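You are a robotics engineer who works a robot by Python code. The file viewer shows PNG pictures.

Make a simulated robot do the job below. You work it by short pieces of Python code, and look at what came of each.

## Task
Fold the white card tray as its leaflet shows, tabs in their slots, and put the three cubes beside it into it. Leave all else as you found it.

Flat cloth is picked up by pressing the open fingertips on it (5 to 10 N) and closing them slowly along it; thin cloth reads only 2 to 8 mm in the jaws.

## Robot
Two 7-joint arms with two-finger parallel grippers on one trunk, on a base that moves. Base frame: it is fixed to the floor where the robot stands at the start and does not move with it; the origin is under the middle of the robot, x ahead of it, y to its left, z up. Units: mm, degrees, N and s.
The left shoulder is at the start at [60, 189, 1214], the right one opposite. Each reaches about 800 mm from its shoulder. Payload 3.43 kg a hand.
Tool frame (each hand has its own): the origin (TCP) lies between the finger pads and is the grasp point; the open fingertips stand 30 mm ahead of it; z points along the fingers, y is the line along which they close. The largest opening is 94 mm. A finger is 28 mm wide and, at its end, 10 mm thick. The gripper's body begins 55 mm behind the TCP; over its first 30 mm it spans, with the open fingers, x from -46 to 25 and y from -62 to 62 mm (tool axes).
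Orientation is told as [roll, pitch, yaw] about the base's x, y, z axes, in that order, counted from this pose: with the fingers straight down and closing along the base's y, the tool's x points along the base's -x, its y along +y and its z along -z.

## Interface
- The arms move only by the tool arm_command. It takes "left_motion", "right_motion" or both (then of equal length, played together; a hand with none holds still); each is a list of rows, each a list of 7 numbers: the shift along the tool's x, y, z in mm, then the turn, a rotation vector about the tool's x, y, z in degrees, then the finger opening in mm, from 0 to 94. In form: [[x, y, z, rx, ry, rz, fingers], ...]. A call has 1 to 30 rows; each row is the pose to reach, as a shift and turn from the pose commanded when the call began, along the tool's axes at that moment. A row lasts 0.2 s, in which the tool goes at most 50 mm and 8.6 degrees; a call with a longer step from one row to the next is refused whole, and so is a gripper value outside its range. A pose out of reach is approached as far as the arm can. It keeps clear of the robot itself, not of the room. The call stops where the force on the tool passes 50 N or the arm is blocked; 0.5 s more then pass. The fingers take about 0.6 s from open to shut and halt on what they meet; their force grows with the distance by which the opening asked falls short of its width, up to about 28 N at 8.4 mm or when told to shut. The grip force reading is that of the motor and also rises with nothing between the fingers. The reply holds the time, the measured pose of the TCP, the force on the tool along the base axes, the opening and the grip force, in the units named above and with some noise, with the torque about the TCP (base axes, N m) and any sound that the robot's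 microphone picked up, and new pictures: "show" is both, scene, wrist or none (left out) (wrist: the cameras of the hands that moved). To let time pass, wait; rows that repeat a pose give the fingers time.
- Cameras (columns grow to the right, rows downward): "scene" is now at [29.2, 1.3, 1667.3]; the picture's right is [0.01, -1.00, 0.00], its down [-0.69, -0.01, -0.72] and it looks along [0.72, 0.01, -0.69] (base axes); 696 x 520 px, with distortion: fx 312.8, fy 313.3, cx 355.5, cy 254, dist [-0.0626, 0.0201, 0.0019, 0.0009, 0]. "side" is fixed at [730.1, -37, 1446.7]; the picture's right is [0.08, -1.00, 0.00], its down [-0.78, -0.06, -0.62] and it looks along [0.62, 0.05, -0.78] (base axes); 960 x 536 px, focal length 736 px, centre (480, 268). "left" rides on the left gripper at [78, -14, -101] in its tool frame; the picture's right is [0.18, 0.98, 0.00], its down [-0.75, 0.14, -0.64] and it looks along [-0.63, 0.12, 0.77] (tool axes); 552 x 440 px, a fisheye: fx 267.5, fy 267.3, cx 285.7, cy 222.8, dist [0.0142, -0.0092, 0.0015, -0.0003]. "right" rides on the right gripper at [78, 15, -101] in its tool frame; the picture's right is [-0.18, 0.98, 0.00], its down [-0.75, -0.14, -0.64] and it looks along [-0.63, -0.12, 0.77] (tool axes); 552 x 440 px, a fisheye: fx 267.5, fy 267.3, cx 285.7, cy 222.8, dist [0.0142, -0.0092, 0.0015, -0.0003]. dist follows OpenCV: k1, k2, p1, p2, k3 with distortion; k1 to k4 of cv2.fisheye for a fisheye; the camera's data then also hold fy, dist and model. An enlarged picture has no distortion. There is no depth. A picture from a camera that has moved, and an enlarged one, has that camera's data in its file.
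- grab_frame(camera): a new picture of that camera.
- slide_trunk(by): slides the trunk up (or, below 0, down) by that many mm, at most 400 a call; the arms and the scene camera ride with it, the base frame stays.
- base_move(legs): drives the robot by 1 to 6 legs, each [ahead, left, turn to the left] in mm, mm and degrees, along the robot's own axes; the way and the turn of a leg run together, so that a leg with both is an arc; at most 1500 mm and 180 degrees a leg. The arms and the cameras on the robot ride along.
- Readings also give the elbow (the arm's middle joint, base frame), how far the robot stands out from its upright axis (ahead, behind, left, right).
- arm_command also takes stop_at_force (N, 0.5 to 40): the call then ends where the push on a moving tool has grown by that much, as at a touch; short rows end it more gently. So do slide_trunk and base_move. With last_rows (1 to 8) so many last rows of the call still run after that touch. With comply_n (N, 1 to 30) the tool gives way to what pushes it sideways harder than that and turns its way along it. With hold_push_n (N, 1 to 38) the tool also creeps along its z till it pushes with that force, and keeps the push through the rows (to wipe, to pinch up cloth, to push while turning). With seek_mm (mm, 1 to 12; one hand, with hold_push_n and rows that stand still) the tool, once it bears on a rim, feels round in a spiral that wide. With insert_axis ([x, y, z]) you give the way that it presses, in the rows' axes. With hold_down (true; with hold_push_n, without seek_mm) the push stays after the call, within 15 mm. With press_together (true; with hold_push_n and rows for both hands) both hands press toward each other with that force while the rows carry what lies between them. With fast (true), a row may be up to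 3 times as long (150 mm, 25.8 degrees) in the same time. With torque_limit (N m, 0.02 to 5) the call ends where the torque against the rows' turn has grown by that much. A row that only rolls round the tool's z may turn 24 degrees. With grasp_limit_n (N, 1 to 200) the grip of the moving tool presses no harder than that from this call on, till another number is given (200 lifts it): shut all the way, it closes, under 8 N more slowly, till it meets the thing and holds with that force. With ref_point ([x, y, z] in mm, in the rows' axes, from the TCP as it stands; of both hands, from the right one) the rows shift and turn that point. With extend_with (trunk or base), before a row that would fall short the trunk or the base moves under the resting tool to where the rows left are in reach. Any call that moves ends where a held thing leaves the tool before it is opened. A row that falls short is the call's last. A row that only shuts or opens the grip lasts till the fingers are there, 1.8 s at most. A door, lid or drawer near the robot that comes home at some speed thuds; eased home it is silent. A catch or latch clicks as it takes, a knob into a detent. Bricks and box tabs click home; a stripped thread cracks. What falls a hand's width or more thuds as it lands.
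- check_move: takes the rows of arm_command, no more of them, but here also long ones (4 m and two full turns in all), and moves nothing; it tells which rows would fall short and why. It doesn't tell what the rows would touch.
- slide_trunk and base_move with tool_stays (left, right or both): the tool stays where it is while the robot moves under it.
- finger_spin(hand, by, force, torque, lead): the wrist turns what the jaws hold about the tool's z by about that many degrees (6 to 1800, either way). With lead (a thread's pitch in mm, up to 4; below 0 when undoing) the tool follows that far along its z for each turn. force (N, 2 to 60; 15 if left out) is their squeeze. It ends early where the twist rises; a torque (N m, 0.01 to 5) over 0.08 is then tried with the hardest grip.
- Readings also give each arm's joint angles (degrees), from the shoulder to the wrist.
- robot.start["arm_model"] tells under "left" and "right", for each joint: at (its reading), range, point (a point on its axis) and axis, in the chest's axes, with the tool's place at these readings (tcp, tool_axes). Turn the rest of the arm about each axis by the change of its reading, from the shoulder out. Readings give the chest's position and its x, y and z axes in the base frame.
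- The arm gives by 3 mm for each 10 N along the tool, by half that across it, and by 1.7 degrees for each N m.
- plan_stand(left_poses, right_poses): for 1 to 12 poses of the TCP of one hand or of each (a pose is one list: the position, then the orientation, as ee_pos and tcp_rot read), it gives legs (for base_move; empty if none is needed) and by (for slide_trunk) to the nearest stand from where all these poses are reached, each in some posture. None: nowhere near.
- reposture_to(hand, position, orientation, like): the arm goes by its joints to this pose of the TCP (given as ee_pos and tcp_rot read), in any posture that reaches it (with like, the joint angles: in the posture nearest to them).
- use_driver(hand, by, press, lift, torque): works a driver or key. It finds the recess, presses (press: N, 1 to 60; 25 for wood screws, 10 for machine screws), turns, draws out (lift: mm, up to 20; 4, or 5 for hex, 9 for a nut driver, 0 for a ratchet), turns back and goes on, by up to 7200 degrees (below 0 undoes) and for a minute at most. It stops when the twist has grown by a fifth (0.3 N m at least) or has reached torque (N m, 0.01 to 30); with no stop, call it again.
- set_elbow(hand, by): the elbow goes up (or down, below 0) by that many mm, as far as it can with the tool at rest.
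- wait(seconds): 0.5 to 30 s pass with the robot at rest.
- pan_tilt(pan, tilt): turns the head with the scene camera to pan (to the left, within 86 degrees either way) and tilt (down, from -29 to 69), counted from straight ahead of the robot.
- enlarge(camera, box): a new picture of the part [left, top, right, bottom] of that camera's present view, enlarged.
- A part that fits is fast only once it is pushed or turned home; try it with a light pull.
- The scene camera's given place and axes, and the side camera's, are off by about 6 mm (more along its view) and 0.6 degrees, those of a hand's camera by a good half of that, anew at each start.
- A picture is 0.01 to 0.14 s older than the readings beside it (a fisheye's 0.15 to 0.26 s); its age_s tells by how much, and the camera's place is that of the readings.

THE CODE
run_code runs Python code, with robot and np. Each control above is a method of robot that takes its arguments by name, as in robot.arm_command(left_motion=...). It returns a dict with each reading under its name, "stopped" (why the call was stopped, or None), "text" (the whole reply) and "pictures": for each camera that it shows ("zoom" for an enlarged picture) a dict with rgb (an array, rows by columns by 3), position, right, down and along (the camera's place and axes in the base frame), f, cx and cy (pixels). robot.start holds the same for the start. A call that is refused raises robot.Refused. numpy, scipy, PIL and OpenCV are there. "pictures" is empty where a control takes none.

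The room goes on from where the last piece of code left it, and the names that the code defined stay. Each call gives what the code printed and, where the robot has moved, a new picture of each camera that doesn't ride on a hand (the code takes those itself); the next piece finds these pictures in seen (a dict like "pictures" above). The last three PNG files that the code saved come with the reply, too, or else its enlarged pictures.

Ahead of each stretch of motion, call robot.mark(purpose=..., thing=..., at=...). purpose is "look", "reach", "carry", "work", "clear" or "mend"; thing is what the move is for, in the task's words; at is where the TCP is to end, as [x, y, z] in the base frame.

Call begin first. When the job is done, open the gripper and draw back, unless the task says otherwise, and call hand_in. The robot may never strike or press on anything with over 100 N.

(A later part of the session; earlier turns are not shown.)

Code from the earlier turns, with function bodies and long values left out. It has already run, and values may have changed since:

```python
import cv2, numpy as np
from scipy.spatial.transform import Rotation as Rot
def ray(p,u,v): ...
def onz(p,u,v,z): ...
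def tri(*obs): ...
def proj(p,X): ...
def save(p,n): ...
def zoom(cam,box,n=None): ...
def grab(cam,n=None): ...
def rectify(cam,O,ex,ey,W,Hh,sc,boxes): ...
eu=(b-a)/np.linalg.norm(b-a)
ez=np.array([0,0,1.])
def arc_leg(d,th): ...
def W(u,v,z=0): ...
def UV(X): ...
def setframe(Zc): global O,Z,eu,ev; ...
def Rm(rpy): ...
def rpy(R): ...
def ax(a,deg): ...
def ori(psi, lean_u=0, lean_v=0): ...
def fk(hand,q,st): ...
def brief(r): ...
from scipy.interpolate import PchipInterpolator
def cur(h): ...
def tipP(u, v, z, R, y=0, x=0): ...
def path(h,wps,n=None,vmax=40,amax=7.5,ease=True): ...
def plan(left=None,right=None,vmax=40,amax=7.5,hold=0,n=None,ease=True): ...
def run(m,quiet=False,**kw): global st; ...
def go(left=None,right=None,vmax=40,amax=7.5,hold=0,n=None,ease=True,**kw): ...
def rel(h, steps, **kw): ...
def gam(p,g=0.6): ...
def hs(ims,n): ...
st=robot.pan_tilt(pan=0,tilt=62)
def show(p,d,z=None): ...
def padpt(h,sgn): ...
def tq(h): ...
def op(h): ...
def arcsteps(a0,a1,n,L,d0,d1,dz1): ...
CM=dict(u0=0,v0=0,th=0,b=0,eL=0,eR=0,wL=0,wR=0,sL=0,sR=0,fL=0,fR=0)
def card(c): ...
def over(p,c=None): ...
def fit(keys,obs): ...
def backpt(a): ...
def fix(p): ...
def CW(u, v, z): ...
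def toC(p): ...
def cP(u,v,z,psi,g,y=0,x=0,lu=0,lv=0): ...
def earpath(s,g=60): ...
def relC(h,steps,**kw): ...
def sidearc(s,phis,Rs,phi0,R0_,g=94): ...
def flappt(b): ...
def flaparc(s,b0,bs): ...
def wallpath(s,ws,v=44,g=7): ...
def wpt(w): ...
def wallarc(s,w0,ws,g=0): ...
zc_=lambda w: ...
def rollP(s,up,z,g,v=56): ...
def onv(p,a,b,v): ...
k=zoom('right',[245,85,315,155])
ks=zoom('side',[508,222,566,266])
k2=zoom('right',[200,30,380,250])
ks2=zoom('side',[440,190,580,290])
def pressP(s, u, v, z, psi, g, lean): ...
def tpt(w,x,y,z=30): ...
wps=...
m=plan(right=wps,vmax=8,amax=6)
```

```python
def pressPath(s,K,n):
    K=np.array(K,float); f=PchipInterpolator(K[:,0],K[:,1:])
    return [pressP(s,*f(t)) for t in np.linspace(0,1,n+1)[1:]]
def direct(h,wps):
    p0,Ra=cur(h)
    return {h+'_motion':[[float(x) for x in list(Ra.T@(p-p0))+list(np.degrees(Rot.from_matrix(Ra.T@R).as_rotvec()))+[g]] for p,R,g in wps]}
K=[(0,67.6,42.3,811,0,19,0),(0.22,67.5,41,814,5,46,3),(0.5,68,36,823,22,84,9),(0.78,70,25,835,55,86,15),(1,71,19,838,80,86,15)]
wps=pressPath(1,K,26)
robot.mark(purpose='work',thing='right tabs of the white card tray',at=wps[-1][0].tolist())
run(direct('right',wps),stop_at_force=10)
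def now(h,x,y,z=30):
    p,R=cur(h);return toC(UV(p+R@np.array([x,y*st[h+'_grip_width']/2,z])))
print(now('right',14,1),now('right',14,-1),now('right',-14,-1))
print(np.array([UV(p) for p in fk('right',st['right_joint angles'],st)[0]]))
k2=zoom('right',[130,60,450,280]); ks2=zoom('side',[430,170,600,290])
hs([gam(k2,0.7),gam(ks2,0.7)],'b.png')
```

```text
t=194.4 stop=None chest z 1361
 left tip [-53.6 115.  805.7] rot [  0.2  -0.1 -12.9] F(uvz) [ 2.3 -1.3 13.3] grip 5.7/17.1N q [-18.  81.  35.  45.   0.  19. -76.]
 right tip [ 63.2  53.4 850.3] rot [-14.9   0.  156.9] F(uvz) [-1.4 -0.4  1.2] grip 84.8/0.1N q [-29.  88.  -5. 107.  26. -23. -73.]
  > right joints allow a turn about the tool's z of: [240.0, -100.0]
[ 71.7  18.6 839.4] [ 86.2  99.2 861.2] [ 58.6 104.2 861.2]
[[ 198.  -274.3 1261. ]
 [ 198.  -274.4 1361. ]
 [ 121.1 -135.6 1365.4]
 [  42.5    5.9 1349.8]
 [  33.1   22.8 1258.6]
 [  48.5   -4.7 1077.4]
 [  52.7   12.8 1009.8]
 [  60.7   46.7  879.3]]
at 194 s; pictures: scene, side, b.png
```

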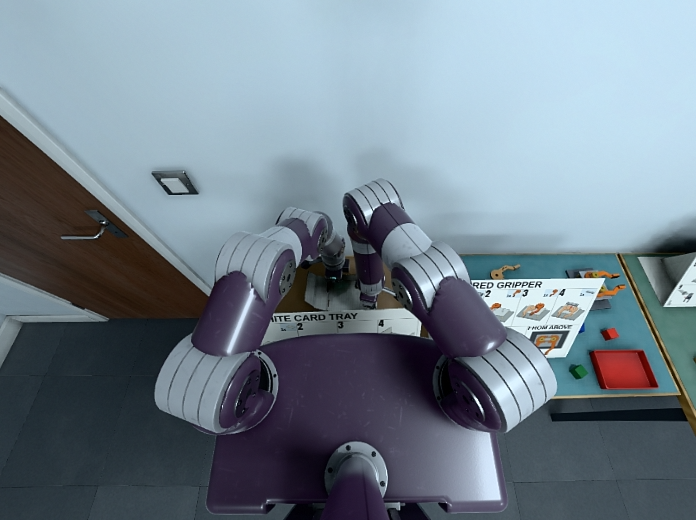

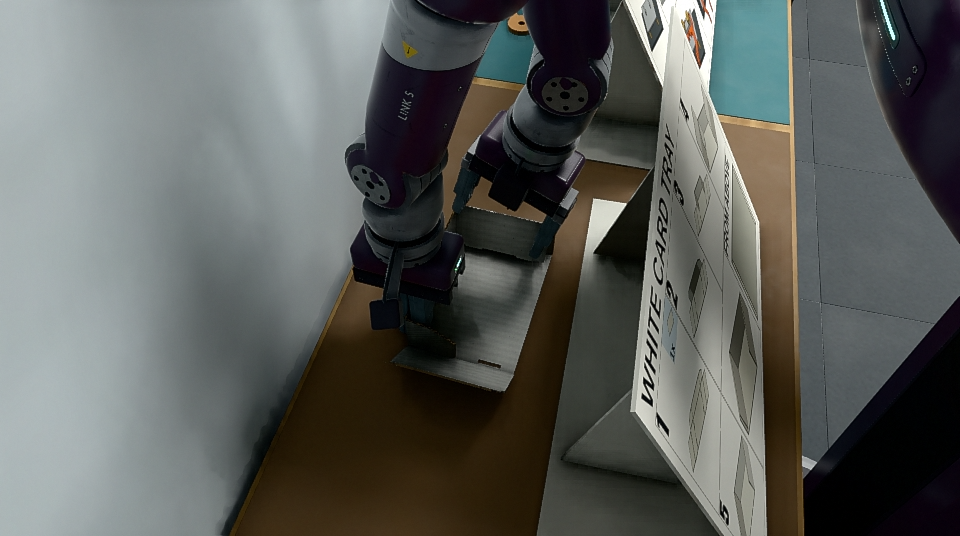

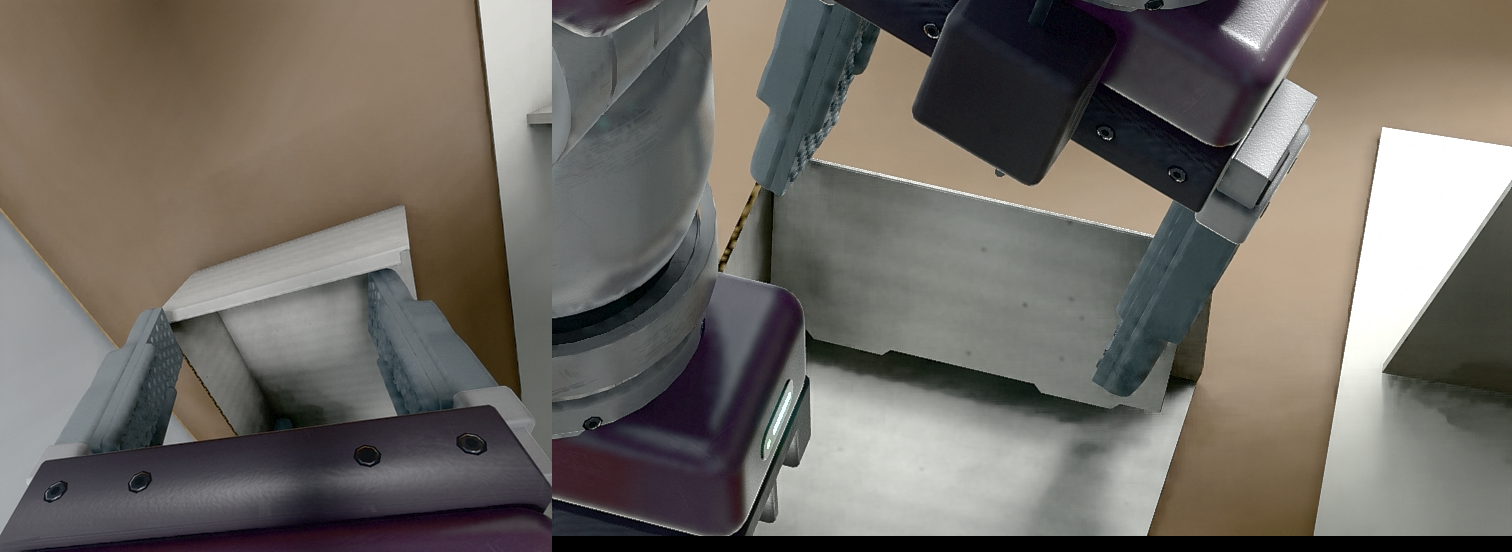

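```python
relC('right',[(1,0,-1,86),(2,0,-2.2,86),(3,0,-3.4,86),(3.5,0,-4.6,86)]+[(3.5,0,-4.6-1.2*i,86) for i in range(1,8)]+[(3.5,0,-13,86)]*2)
print(now('right',14,1),now('right',14,-1),tq('right'))
k2=zoom('right',[170,120,420,260]); ks2=zoom('side',[440,190,580,290])
hs([gam(k2,0.9),gam(ks2,0.7)],'b.png')
```

```text
t=197.2 stop=None chest z 1359
 left tip [-53.5 115.  805.6] rot [  0.5  -0.1 -12.9] F(uvz) [ 1.8  0.7 14.9] grip 5.7/17.5N q [-18.  81.  35.  45.   0.  19. -75.]
 right tip [ 65.7  54.4 841.2] rot [-15.9  -0.2 156.9] F(uvz) [-1.9 -0.6 12.4] grip 85.3/0.8N q [-29.  90.  -5. 105.  26. -25. -73.]
  > left_mean force: [1.72, 0.65, 14.81]
  > right_mean force: [-2.47, -1.24, 11.57]
  > right joints allow a turn about the tool's z of: [240.0, -100.0]
[ 74.1  19.7 829.5] [ 88.8 100.5 852.9] [0.51, -0.11, -0.01]
at 197 s; pictures: scene, side, b.png
```

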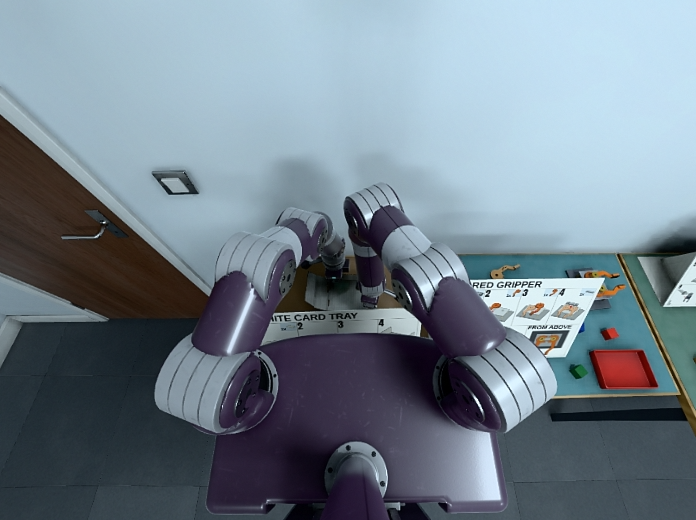

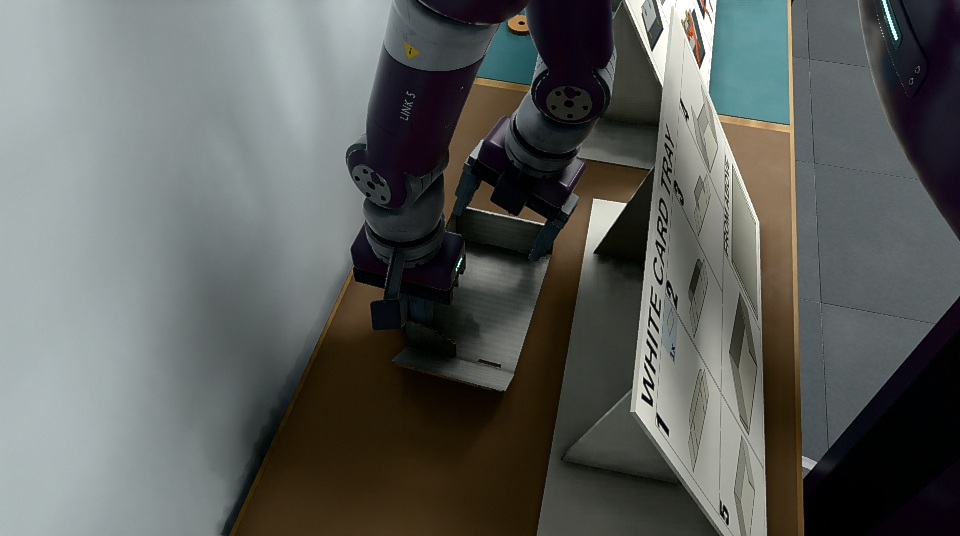

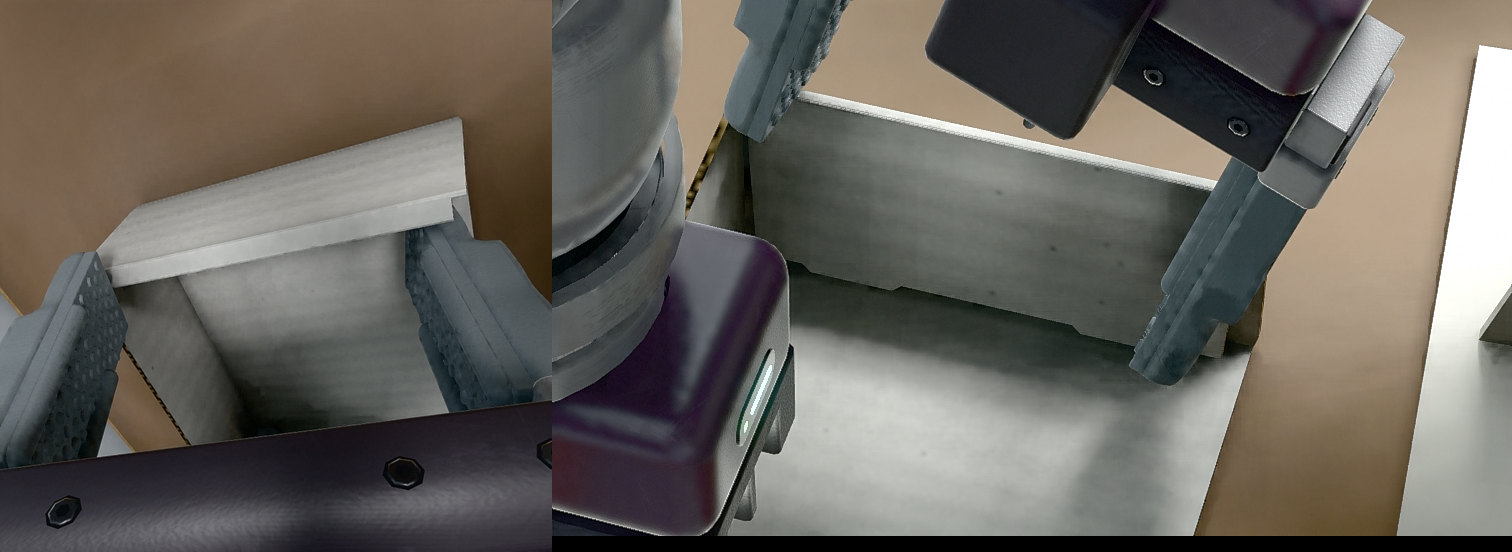

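```python
ks=zoom('side',[508,222,566,266]); ks2=zoom('side',[455,215,515,260]);k=zoom('right',[330,130,400,190])
hs([gam(ks2,0.5),gam(ks,0.5)],'a.png'); hs([k['rgb']],'b.png')
```

```text
at 198 s; pictures: a.png, b.png
```

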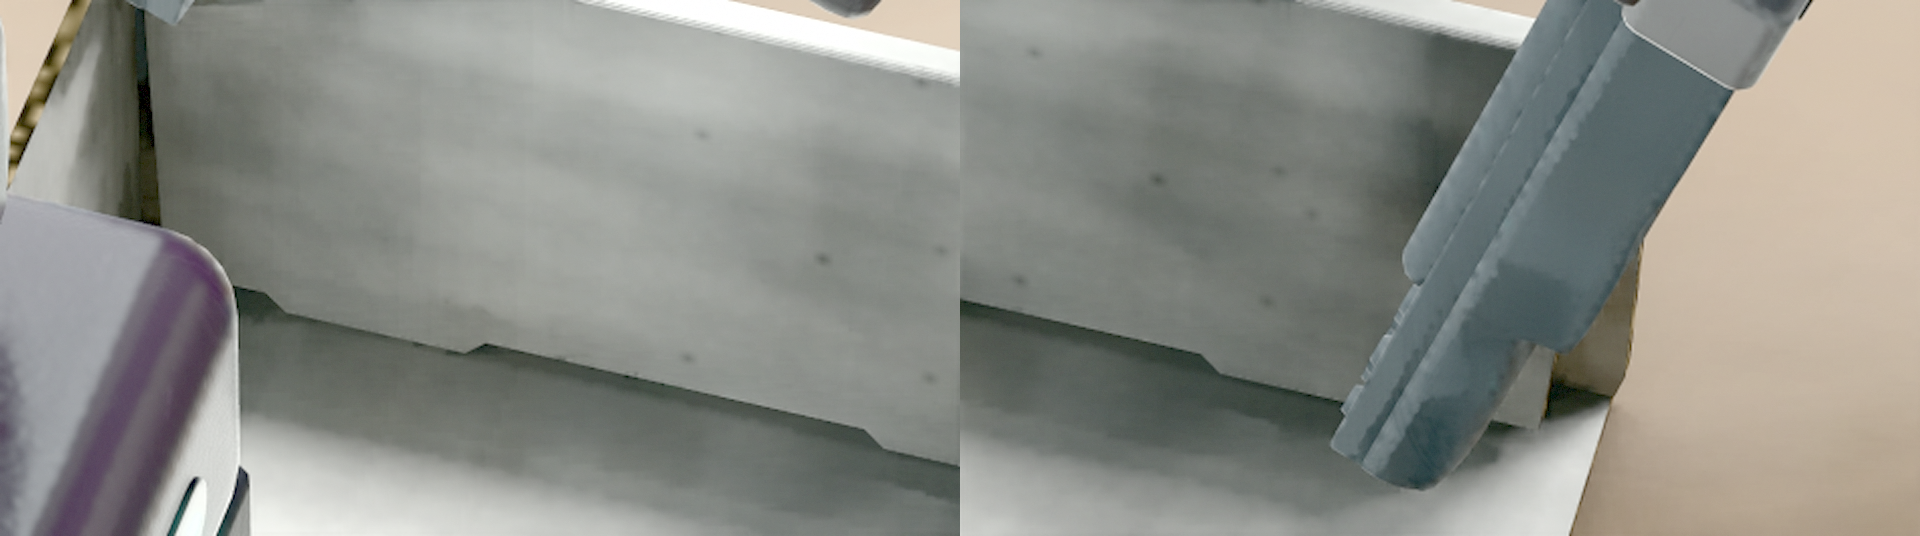

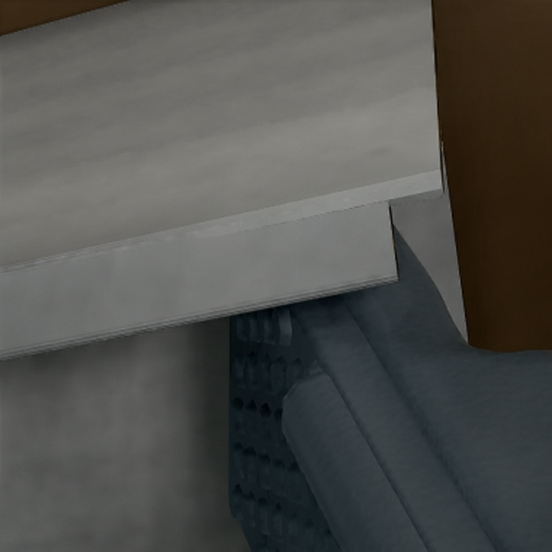

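```python
def swing(h,s,degs,dzs,g=86,du=0,**kw):
    p0,Ra=cur(h); c=p0+Ra@np.array([3,-s*g/2,30]); wps=[]
    for i,(d,dz) in enumerate(zip(degs,dzs)):
        Rz=ax(ez,s*d); wps.append((c+Rz@(p0-c)+ez*dz+eu*s*du*d/degs[-1],Rz@Ra,g))
    return run(direct(h,wps),**kw)
swing('right',1,[0.5,1.0,1.5,2.0,2.0,2.0],[0,-0.3,-0.6,-1,-1,-1])
print(now('right',14,1),now('right',14,-1),tq('right'))
ks=zoom('side',[508,222,566,266]); ks2=zoom('side',[455,215,515,260])
hs([gam(ks2,0.5),gam(ks,0.5)],'a.png')
```

```text
t=199.5 stop=None chest z 1359
 left tip [-53.5 114.9 805.5] rot [  0.5   0.  -12.7] F(uvz) [ 2.7 -0.8 14.4] grip 5.7/17.1N q [-18.  81.  35.  45.   0.  19. -75.]
 right tip [ 66.1  53.7 839.9] rot [-15.9   0.  158.7] F(uvz) [-4.3 -0.   7.7] grip 85.3/1.2N q [-28.  90.  -5. 105.  24. -25. -73.]
  > left_mean force: [2.59, -0.94, 14.77]
  > right_mean force: [-3.9, 0.85, 8.56]
  > right joints allow a turn about the tool's z of: [240.0, -90.0]
[ 75.9  19.3 828.3] [ 87.9 100.4 851.6] [0.44, 0.03, 0.01]
at 200 s; pictures: scene, side, a.png
```

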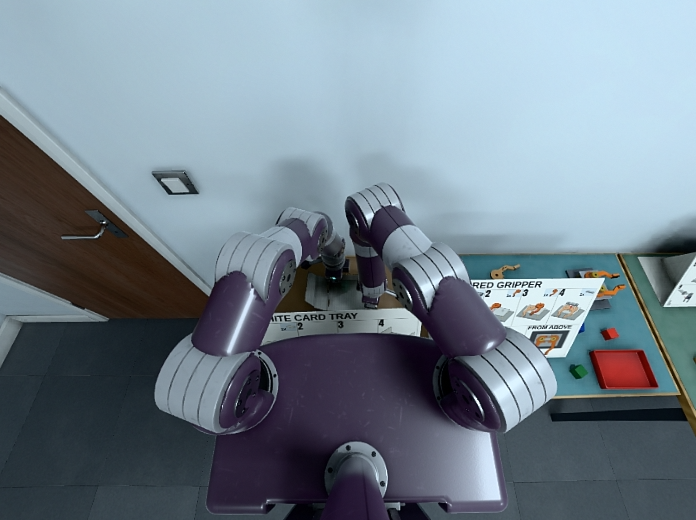

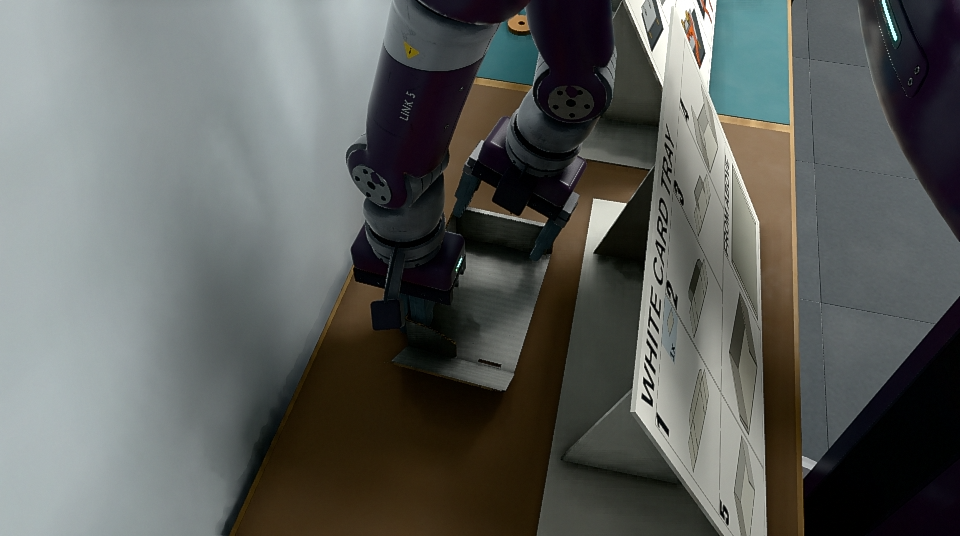

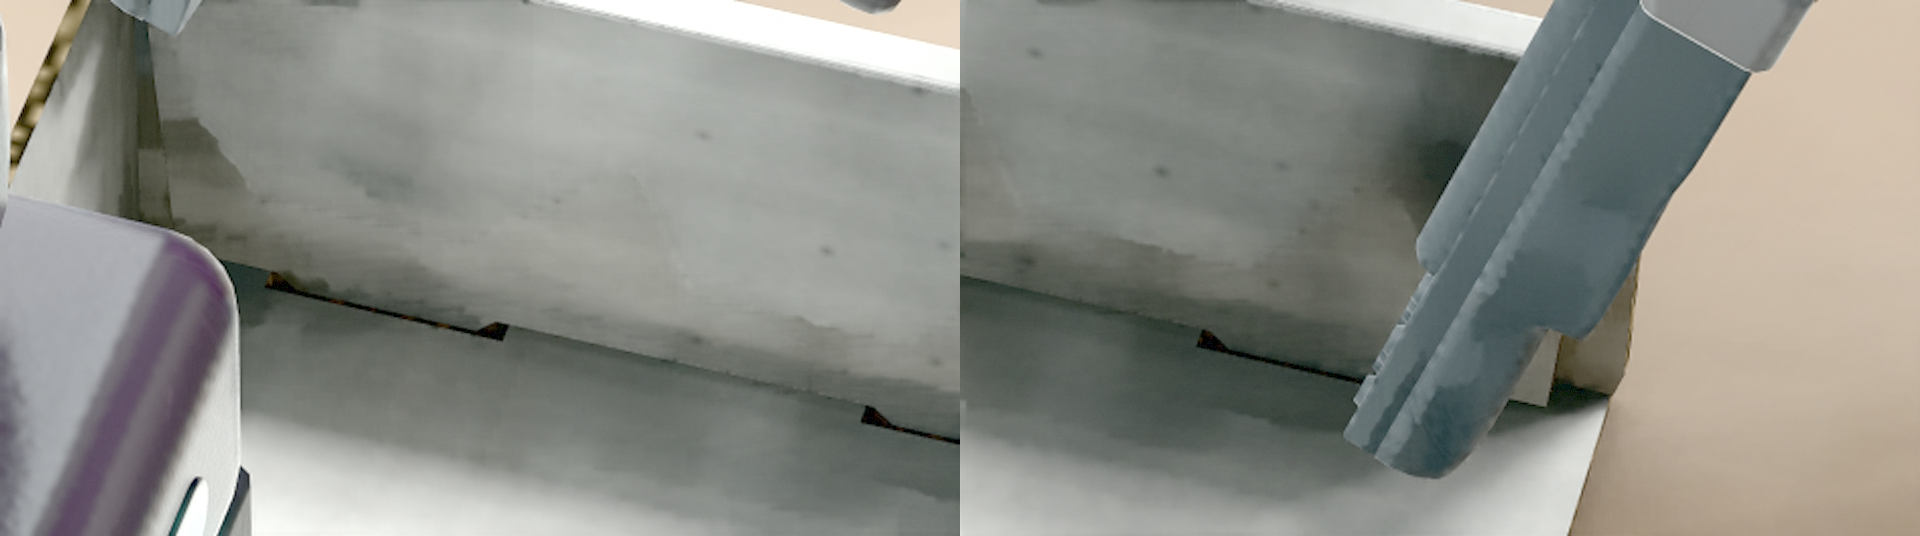

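```python
print(st['text'])
swing('right',1,[-0.1,-0.2,-0.4,-0.6,-0.8,-0.8,-0.8],[-1.2,-2.4,-3.6,-4.6,-5,-5,-5])
print(now('right',14,1),now('right',14,-1),tq('right'))
ks=zoom('side',[508,222,566,266]); ks2=zoom('side',[455,215,515,260])
hs([gam(ks2,0.5),gam(ks,0.5)],'a.png')
```

```text
time_s: 199.5
left_ee_pos: [1158.0, 65.0, 835.5]
left_tcp_rot: [0.5, 0.0, -12.7]
left_wrist_force: [2.5, -1.2, 14.4]
left_mean force: [2.59, -0.94, 14.77]
left_still pressing with: 14
left_torque: [-0.05, 0.04, 0.13]
left_grip_width: 5.7
left_grasp_force: 17.1
left_joint angles: [-17.9, 81.0, 34.9, 44.8, 0.0, 18.9, -75.2]
left_elbow: [1101.1, -46.9, 1283.2]
right_ee_pos: [1262.9, -22.6, 868.8]
right_tcp_rot: [-15.9, 0.0, 158.7]
right_wrist_force: [-4.2, 0.7, 7.7]
right_mean force: [-3.9, 0.85, 8.56]
right_torque: [0.44, -0.04, 0.01]
right_grip_width: 85.3
right_grasp_force: 1.2
right_joint angles: [-28.5, 90.2, -4.6, 105.3, 24.2, -25.2, -73.1]
right_elbow: [1236.0, -55.8, 1338.7]
right joints allow a turn about the tool's z of: [240.0, -90.0]
trunk travel left (down, up): [-937.0, 53.0]
robot x, y, heading: [1143.9, -388.9, 80.6]
stands out: [497.0, 246.0, 272.0, 277.0]
chest position: [1146.4, -387.8, 1359.3]
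chest axes: [[0.1676, 0.9859, -0.0002], [-0.9859, 0.1676, -0.0003], [-0.0003, 0.0002, 1.0]]
head pan, tilt: [0.0, 61.9]
t=201.2 stop=None chest z 1362
 left tip [-53.5 114.8 805.5] rot [  0.6   0.  -12.7] F(uvz) [ 2.4  0.4 13.7] grip 5.8/17.6N q [-18.  81.  35.  44.  -0.  19. -75.]
 right tip [ 66.5  55.3 837.3] rot [-16.9  -0.2 158.4] F(uvz) [-4.  -1.8 18.2] grip 85.5/1.6N q [-29.  91.  -4. 105.  25. -26. -73.]
  > left_mean force: [2.1, -0.17, 13.83]
  > right_mean force: [-2.42, -2.22, 19.04]
  > right joints allow a turn about the tool's z of: [240.0, -90.0]
  > heard: click, click
[ 75.9  21.  824.8] [ 88.4 101.8 849.7] [0.89, -0.18, 0.06]
at 201 s; pictures: scene, side, a.png
```

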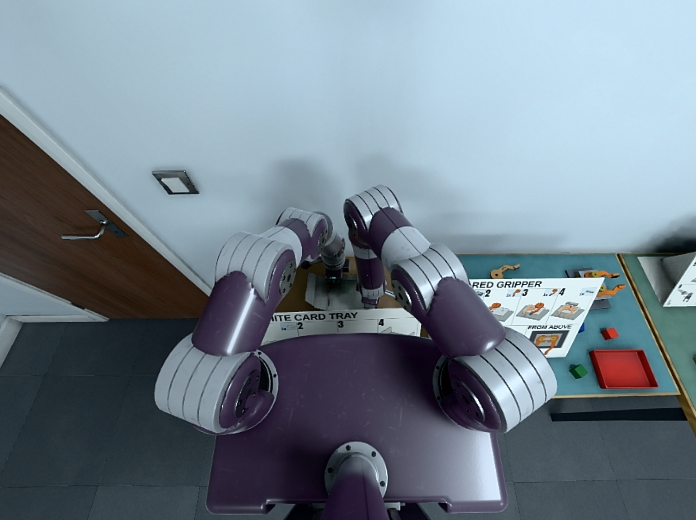

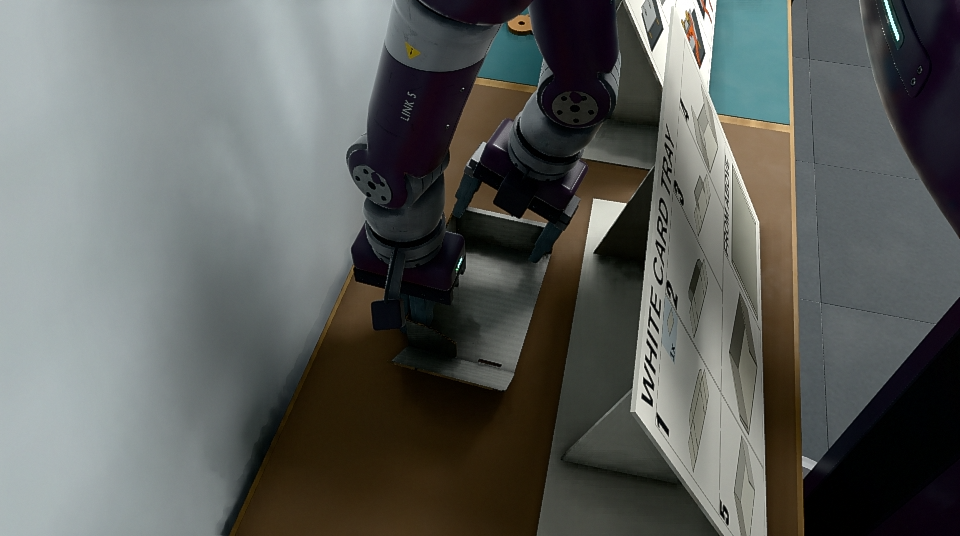

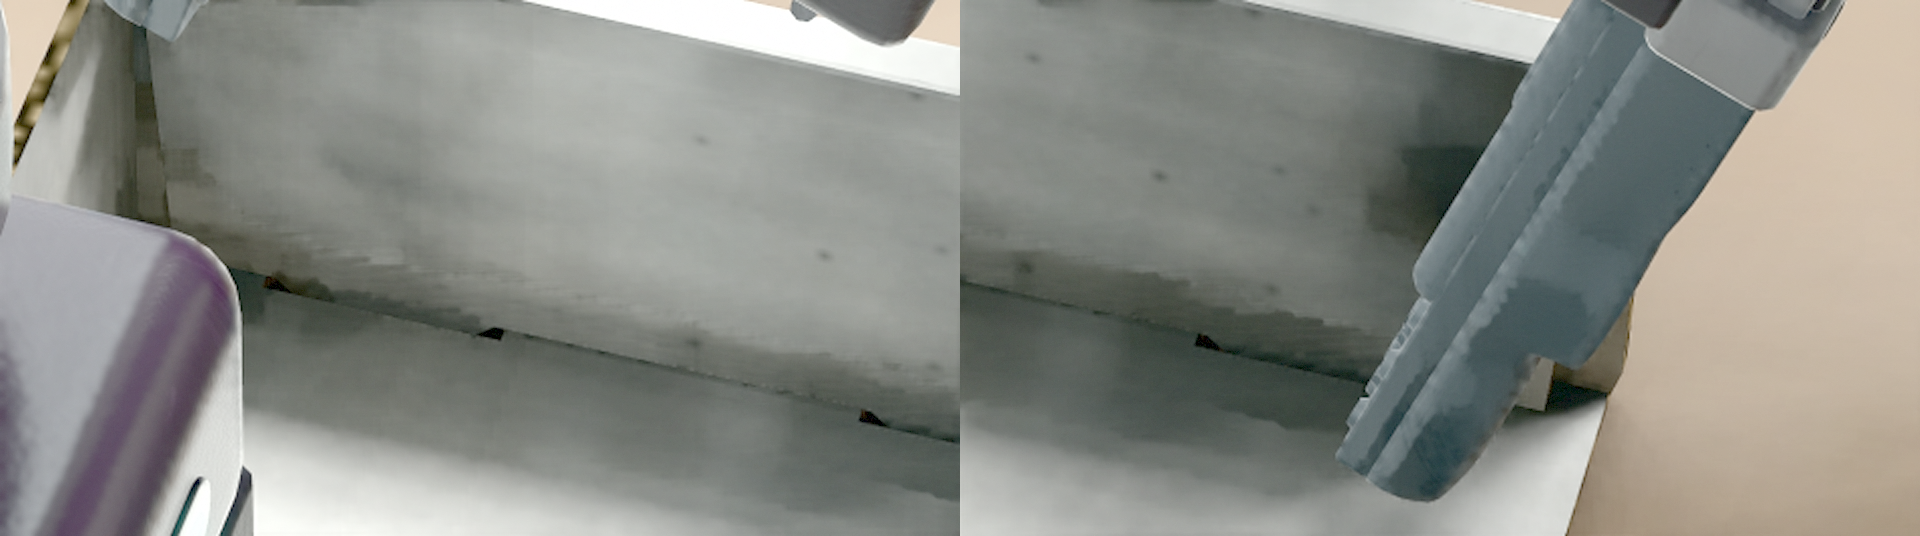

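```python
vb=toC(UV(cur('left')[0]))[1];print(vb)
w=cP(50,vb,807,90,30)
robot.mark(purpose='reach',thing='back wall of the white card tray (hold it upright)',at=w[0].tolist())
relC('right',[(-0.3,0,5,86),(-1.5,0,11,86),(-5,0,18,86)],quiet=True)
go(right=[cP(52,70,862,88,70,lv=-8),cP(50,vb-4,868,90,36),cP(50,vb,850,90,30),w],vmax=20)
k=zoom('left',[170,70,370,250]); ks=zoom('side',[370,180,590,410]); k2=zoom('right',[170,40,470,280])
CM.update(wR=90,sR=90,fR=90,eR=90,wL=35)
hs([over(k),over(ks)],'b.png');hs([gam(k,0.7),gam(k2,0.7),over(k2)],'a.png')
zoom('side',[385,305,485,385],'c.png')
```

```text
115.7271203461185
t=206.1 stop=None chest z 1368
 left tip [-53.6 115.1 805.5] rot [  0.4  -0.1 -13.1] F(uvz) [ 0.4  1.  15.6] grip 5.7/17.3N q [-18.  82.  34.  44.   0.  19. -76.]
 right tip [ 49.4  85.5 866.1] rot [ -4.4  -0.8 166.3] F(uvz) [0.2 0.1 0.5] grip 39.0/0.1N q [ -23.   89.  -12.   99.   51.   -2. -114.]
  > right hand out of reach, approached as far as the arm can: row 5 (row 5: joint 7 at its end (1 is at the shoulder); short by 19.0 mm and 3.0 degrees)
  > right joints allow a turn about the tool's z of: [150.0, -10.0]
at 206 s; pictures: scene, side, b.png, a.png, c.png
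```

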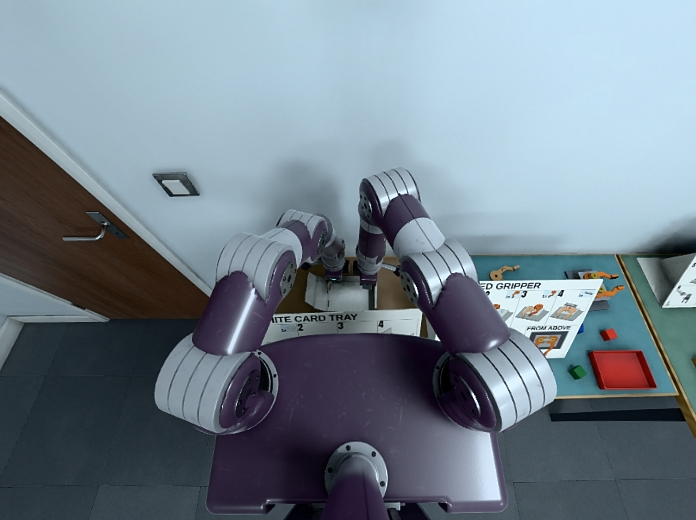

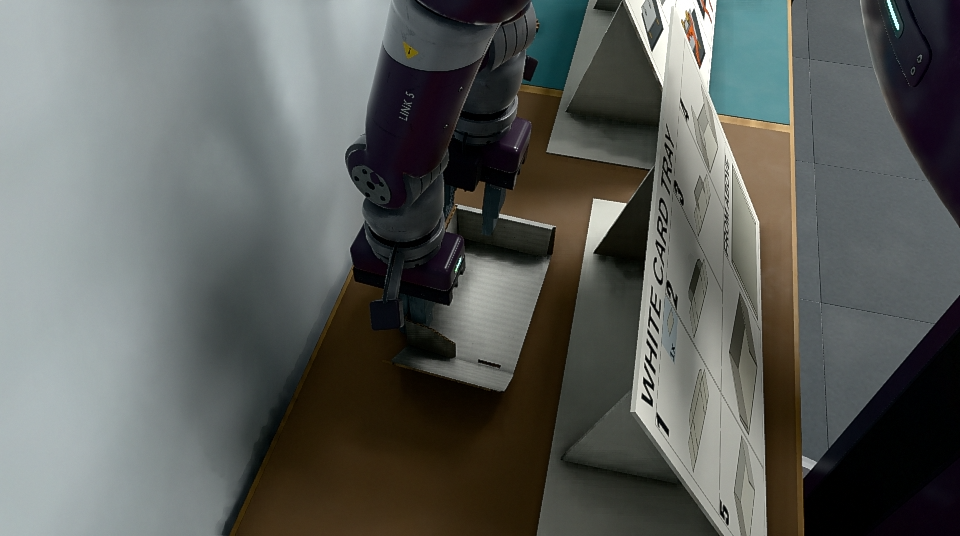

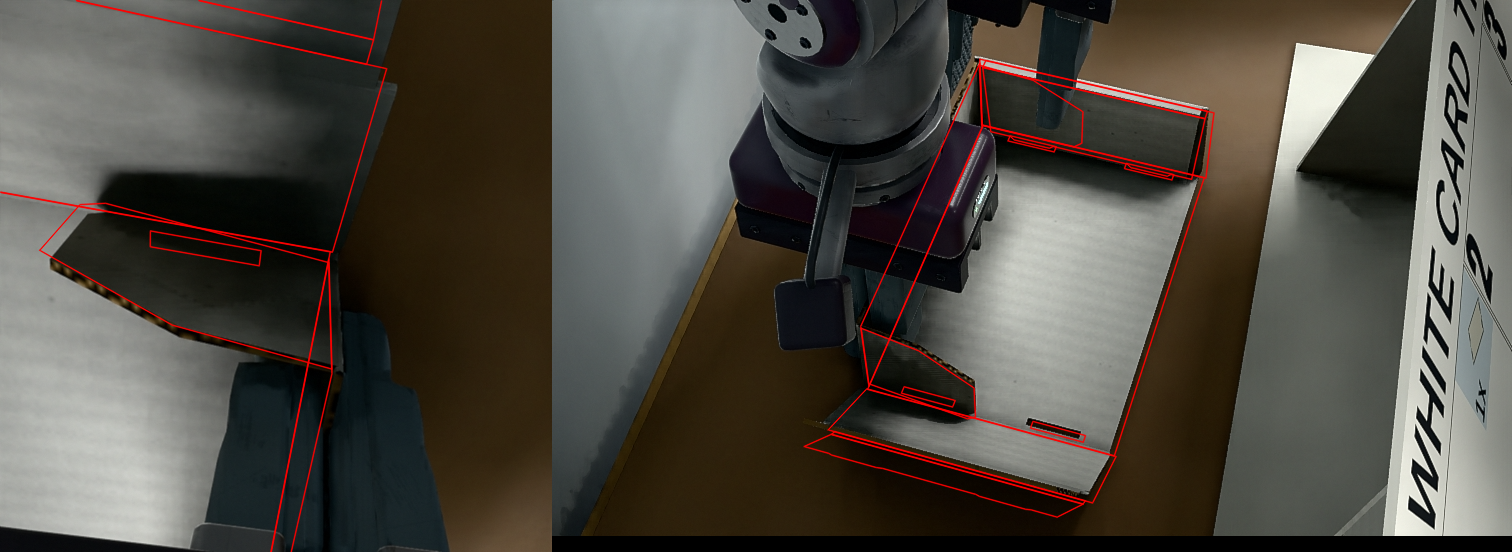

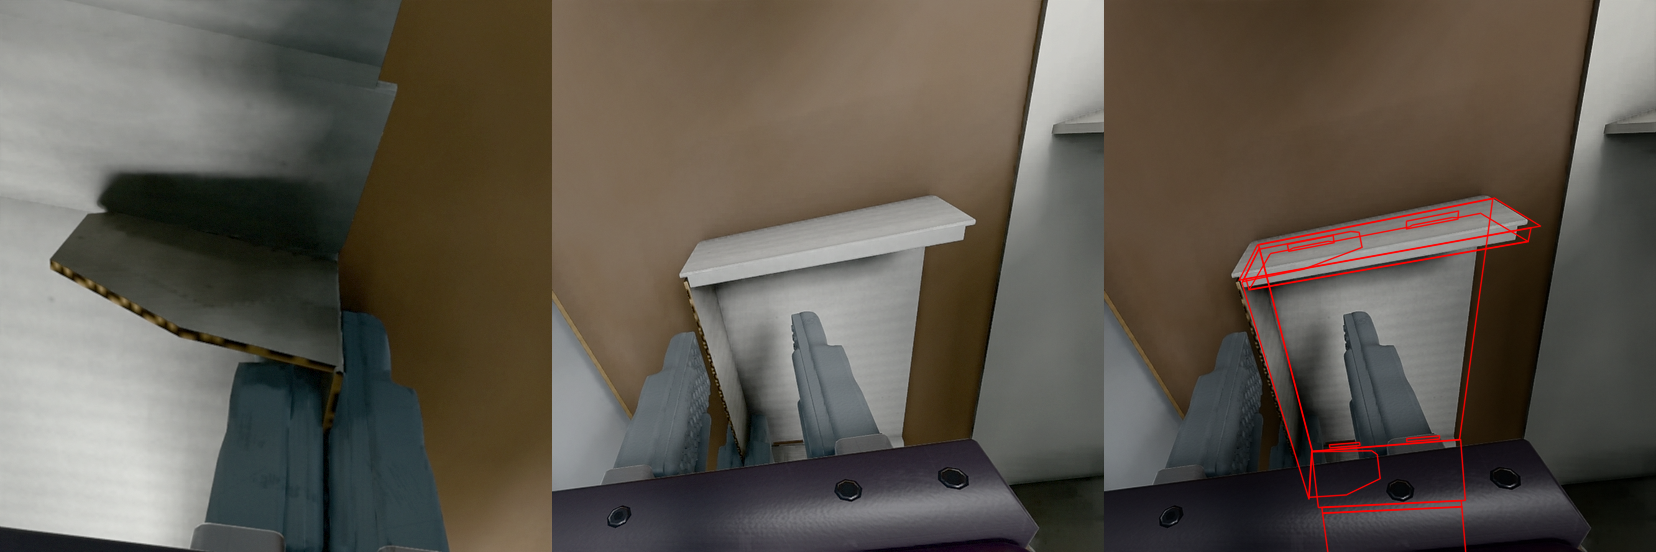

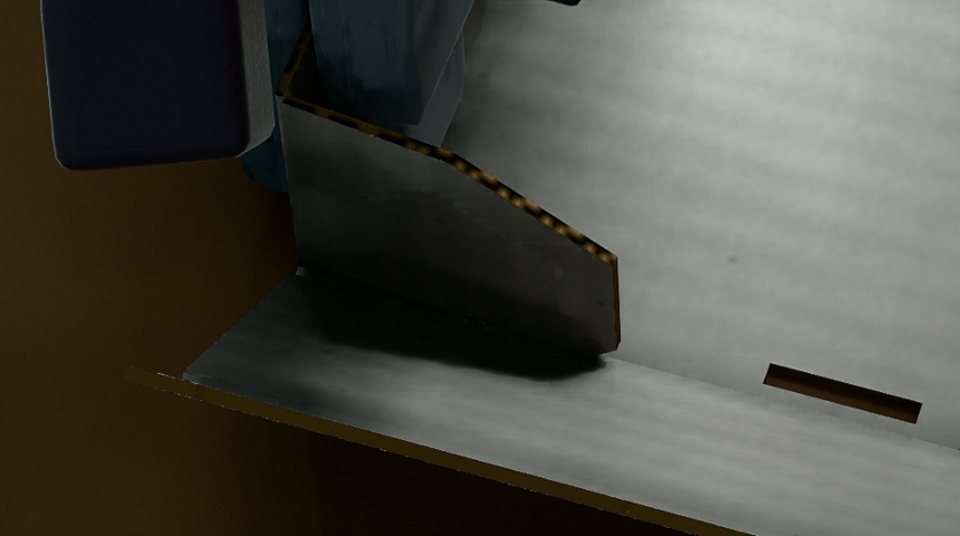

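```python
fit(['u0','v0','th','wL'],[(ks,'slotL0',1,(1080-552,437)),(ks,'floor',0,(1111-552,453)),(ks,'wallR',1,(1208-552,111)),(k2,'wallR',1,(975-552,221)),(k2,'wallR',2,(681-552,276)),(k,'wallL',2,(396,88)),(k,'back',3,(340,372))])
vb=113.6
for lu in (0,-2,2,-4,4):
  for z in (868,):
    m=plan(right=[cP(50,100,z,90,36,lv=0,lu=lu),cP(50,vb+3,z,90,32,lv=3.5,lu=lu/2),cP(50,vb+2.5,850,90,30,lv=3.5),cP(50,vb,807,90,30,lv=3.5)],vmax=14)
    print(lu,len(m['right_motion']),robot.check_move(**m)['text'])
```

```text
{'u0': -3.7, 'v0': -1.7, 'th': -2.8, 'wL': 37.7} res mm [-0.2  0.4 -0.1 -0.8 -0.3 -1.3  1.8  0.7 -1.   1.7 -0.3 -0.   0.3  1. ]
0 10 right hand would fall short: row 1, 2, 3, 4, 5, 6, 7, 8, 9, 10 (row 1: the arm can't take that pose from this posture; short by 7.0 mm and 2.0 degrees; another posture of the arm reaches the last pose; with extend_with the robot looks for a place from which the rows are in reach)
-2 10 right hand would fall short: row 1, 2, 3, 4, 5, 6, 7, 8, 9, 10 (row 1: the arm can't take that pose from this posture; short by 7.0 mm and 3.0 degrees; another posture of the arm reaches the last pose; with extend_with the robot looks for a place from which the rows are in reach)
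2 10 right hand would fall short: row 1, 2, 3, 4, 5, 6, 7, 8, 9, 10 (row 1: the arm can't take that pose from this posture; short by 6.0 mm and 2.0 degrees; another posture of the arm reaches the last pose; with extend_with the robot looks for a place from which the rows are in reach)
-4 10 right hand would fall short: row 1, 2, 3, 4, 5, 6, 7, 8, 9, 10 (row 1: the arm can't take that pose from this posture; short by 7.0 mm and 4.0 degrees; another posture of the arm reaches the last pose; with extend_with the robot looks for a place from which the rows are in reach)
4 10 every row is in reach
at 206 s; pictures: scene, side
```

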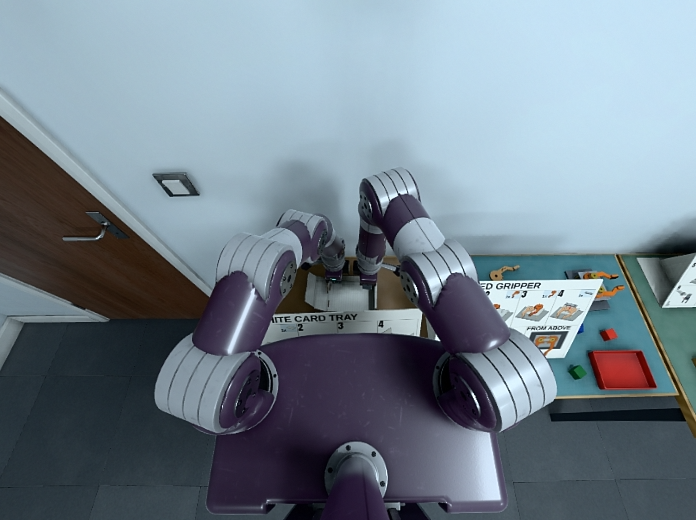

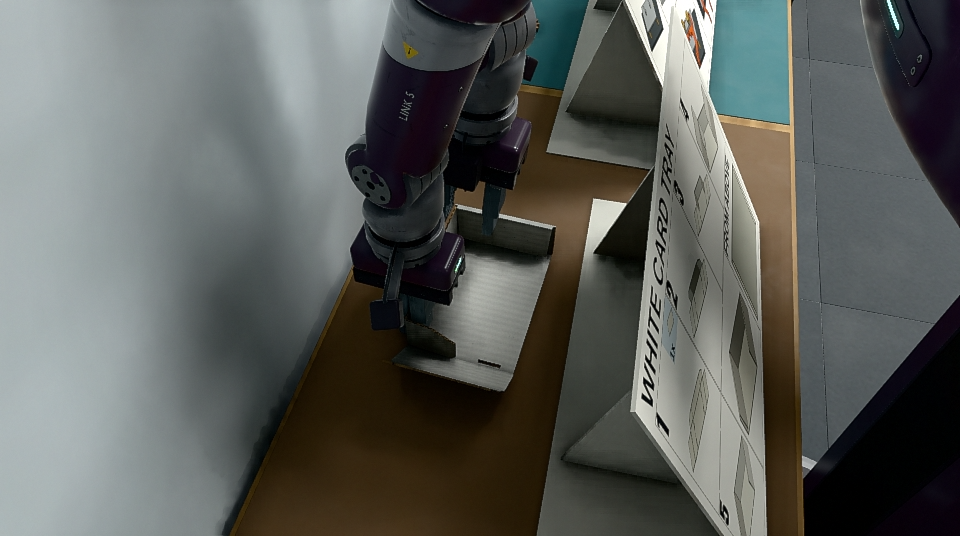

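```python
def safe_go(**kw):
    pk={a:kw.pop(a) for a in list(kw) if a in('left','right','vmax','amax','hold','n','ease')}
    m=plan(**pk);t=robot.check_move(**m)['text']
    if 'every row' not in t: raise RuntimeError(t)
    r=run(m,**kw)
    if r['stopped'] or 'out of reach' in r['text']: raise RuntimeError(r['text'])
    return r
robot.mark(purpose='reach',thing='back wall of the white card tray (hold it upright)',at=cP(54,vb,807,90,30,lv=3.5)[0].tolist())
safe_go(right=[cP(52,100,868,90,36,lv=0,lu=4),cP(54,vb+1,868,90,32,lv=3.5,lu=2),cP(54,vb+1.5,850,90,30,lv=3.5),cP(54,vb,807,90,30,lv=3.5)],vmax=14)
w=rollP(-1,160,868,30)
robot.mark(purpose='reach',thing='left flap of the white card tray',at=w[0].tolist())
relC('left',[(0,0,2,0),(0,0,4.2,0),(0,0,4.2,28),(0,0,12,30)],grasp_limit_n=200,quiet=True)
safe_go(left=[cP(-57,113,865,-90,30),cP(-85,100,910,-70,30),cP(-165,62,912,-10,30),rollP(-1,160,898,30)],vmax=24)
ks=zoom('side',[370,180,590,440]); k2=zoom('right',[170,40,470,280]);k=zoom('left',[130,60,430,290])
CM.update(wL=49,b=85)
hs([over(k),over(ks)],'b.png');hs([gam(k2,0.7),over(k2)],'a.png')
```

```text
t=208.5 stop=None chest z 1368
 left tip [-53.7 114.9 805.4] rot [  0.3  -0.2 -13.1] F(uvz) [ 1.4 -0.1 11.8] grip 5.7/17.3N q [-18.  82.  34.  44.   0.  19. -76.]
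 right tip [ 56.2 108.9 807.9] rot [  3.4  -0.2 167.5] F(uvz) [-0.7 -0.   0.7] grip 30.4/0.0N q [-20. 104. -14.  74.   4.  19. -72.]
  > right joints allow a turn about the tool's z of: [140.0, -100.0]
t=214.3 stop=None chest z 1367
 left tip [-176.7   61.3  896.8] rot [ 0.   0.  77.4] F(uvz) [-0.1  0.2  0.5] grip 28.5/0.0N q [-0. 51. 51. 72.  0.  6. -2.]
 right tip [ 55.6 109.4 806.5] rot [  3.4  -0.1 167.5] F(uvz) [ 0.  -0.2  0.6] grip 30.4/0.0N q [-20. 104. -14.  74.   4.  19. -72.]
  > left joints allow a turn about the tool's z of: [330.0, -170.0]
at 214 s; pictures: scene, side, b.png, a.png
```

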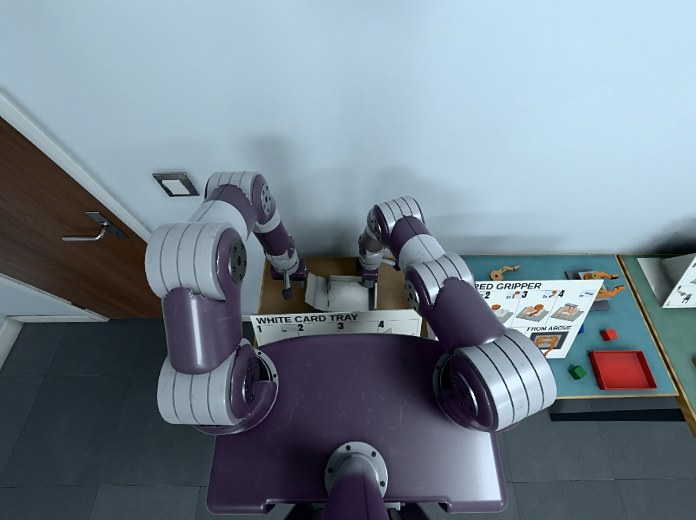

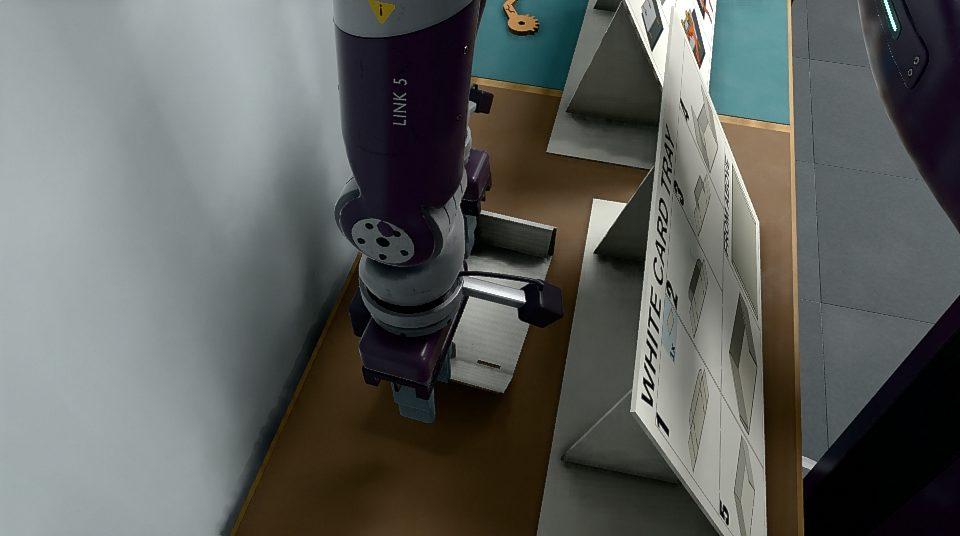

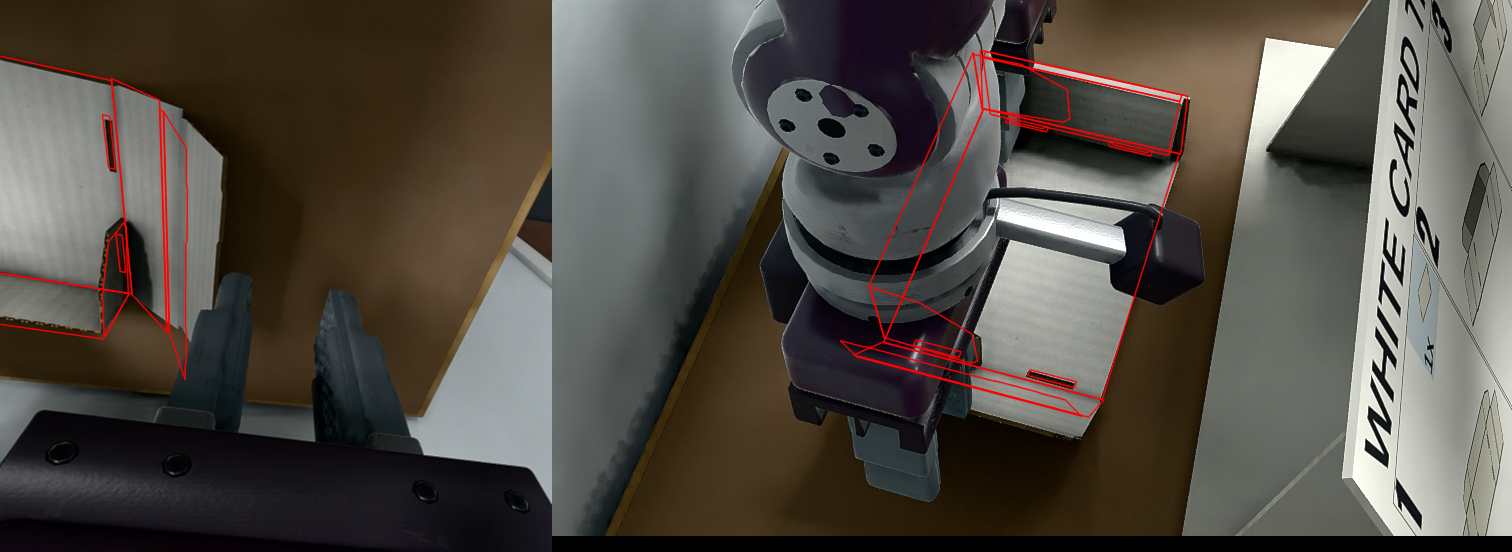

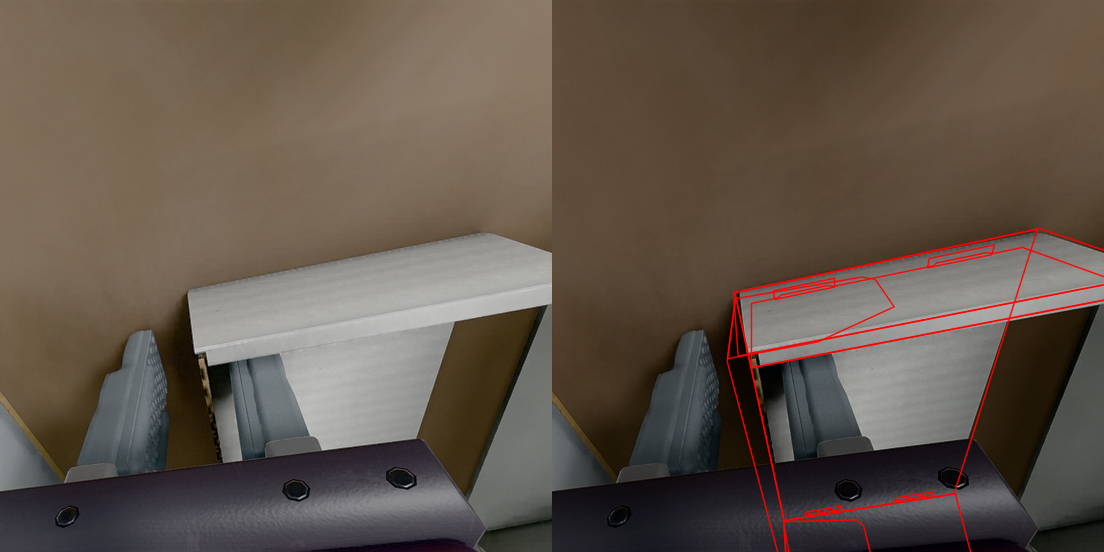

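```python
fit(['wL','sL'],[(k,'wallL',1,(181,107)),(k,'flapL',1,(223,156)),(ks,'flapL',1,(1077-552,438))])
k3=zoom('left',[180,160,260,260]);kc=zoom('scene',[300,262,365,315])
CM['b']=91
hs([gam(k3,0.6),over(k3),gam(kc,0.7)],'a.png')
P=card(CM);print([toC(UV(x)) for x in P['flapL'][5:7]])
```

```text
{'wL': 36.1, 'sL': 17.1} res mm [ 0.3 -2.8  0.3 -2.8 -8.6 -2.3]
[array([-143.1,   37.5,  875.8]), array([-143.1,   75. ,  875.8])]
at 214 s; pictures: a.png
```

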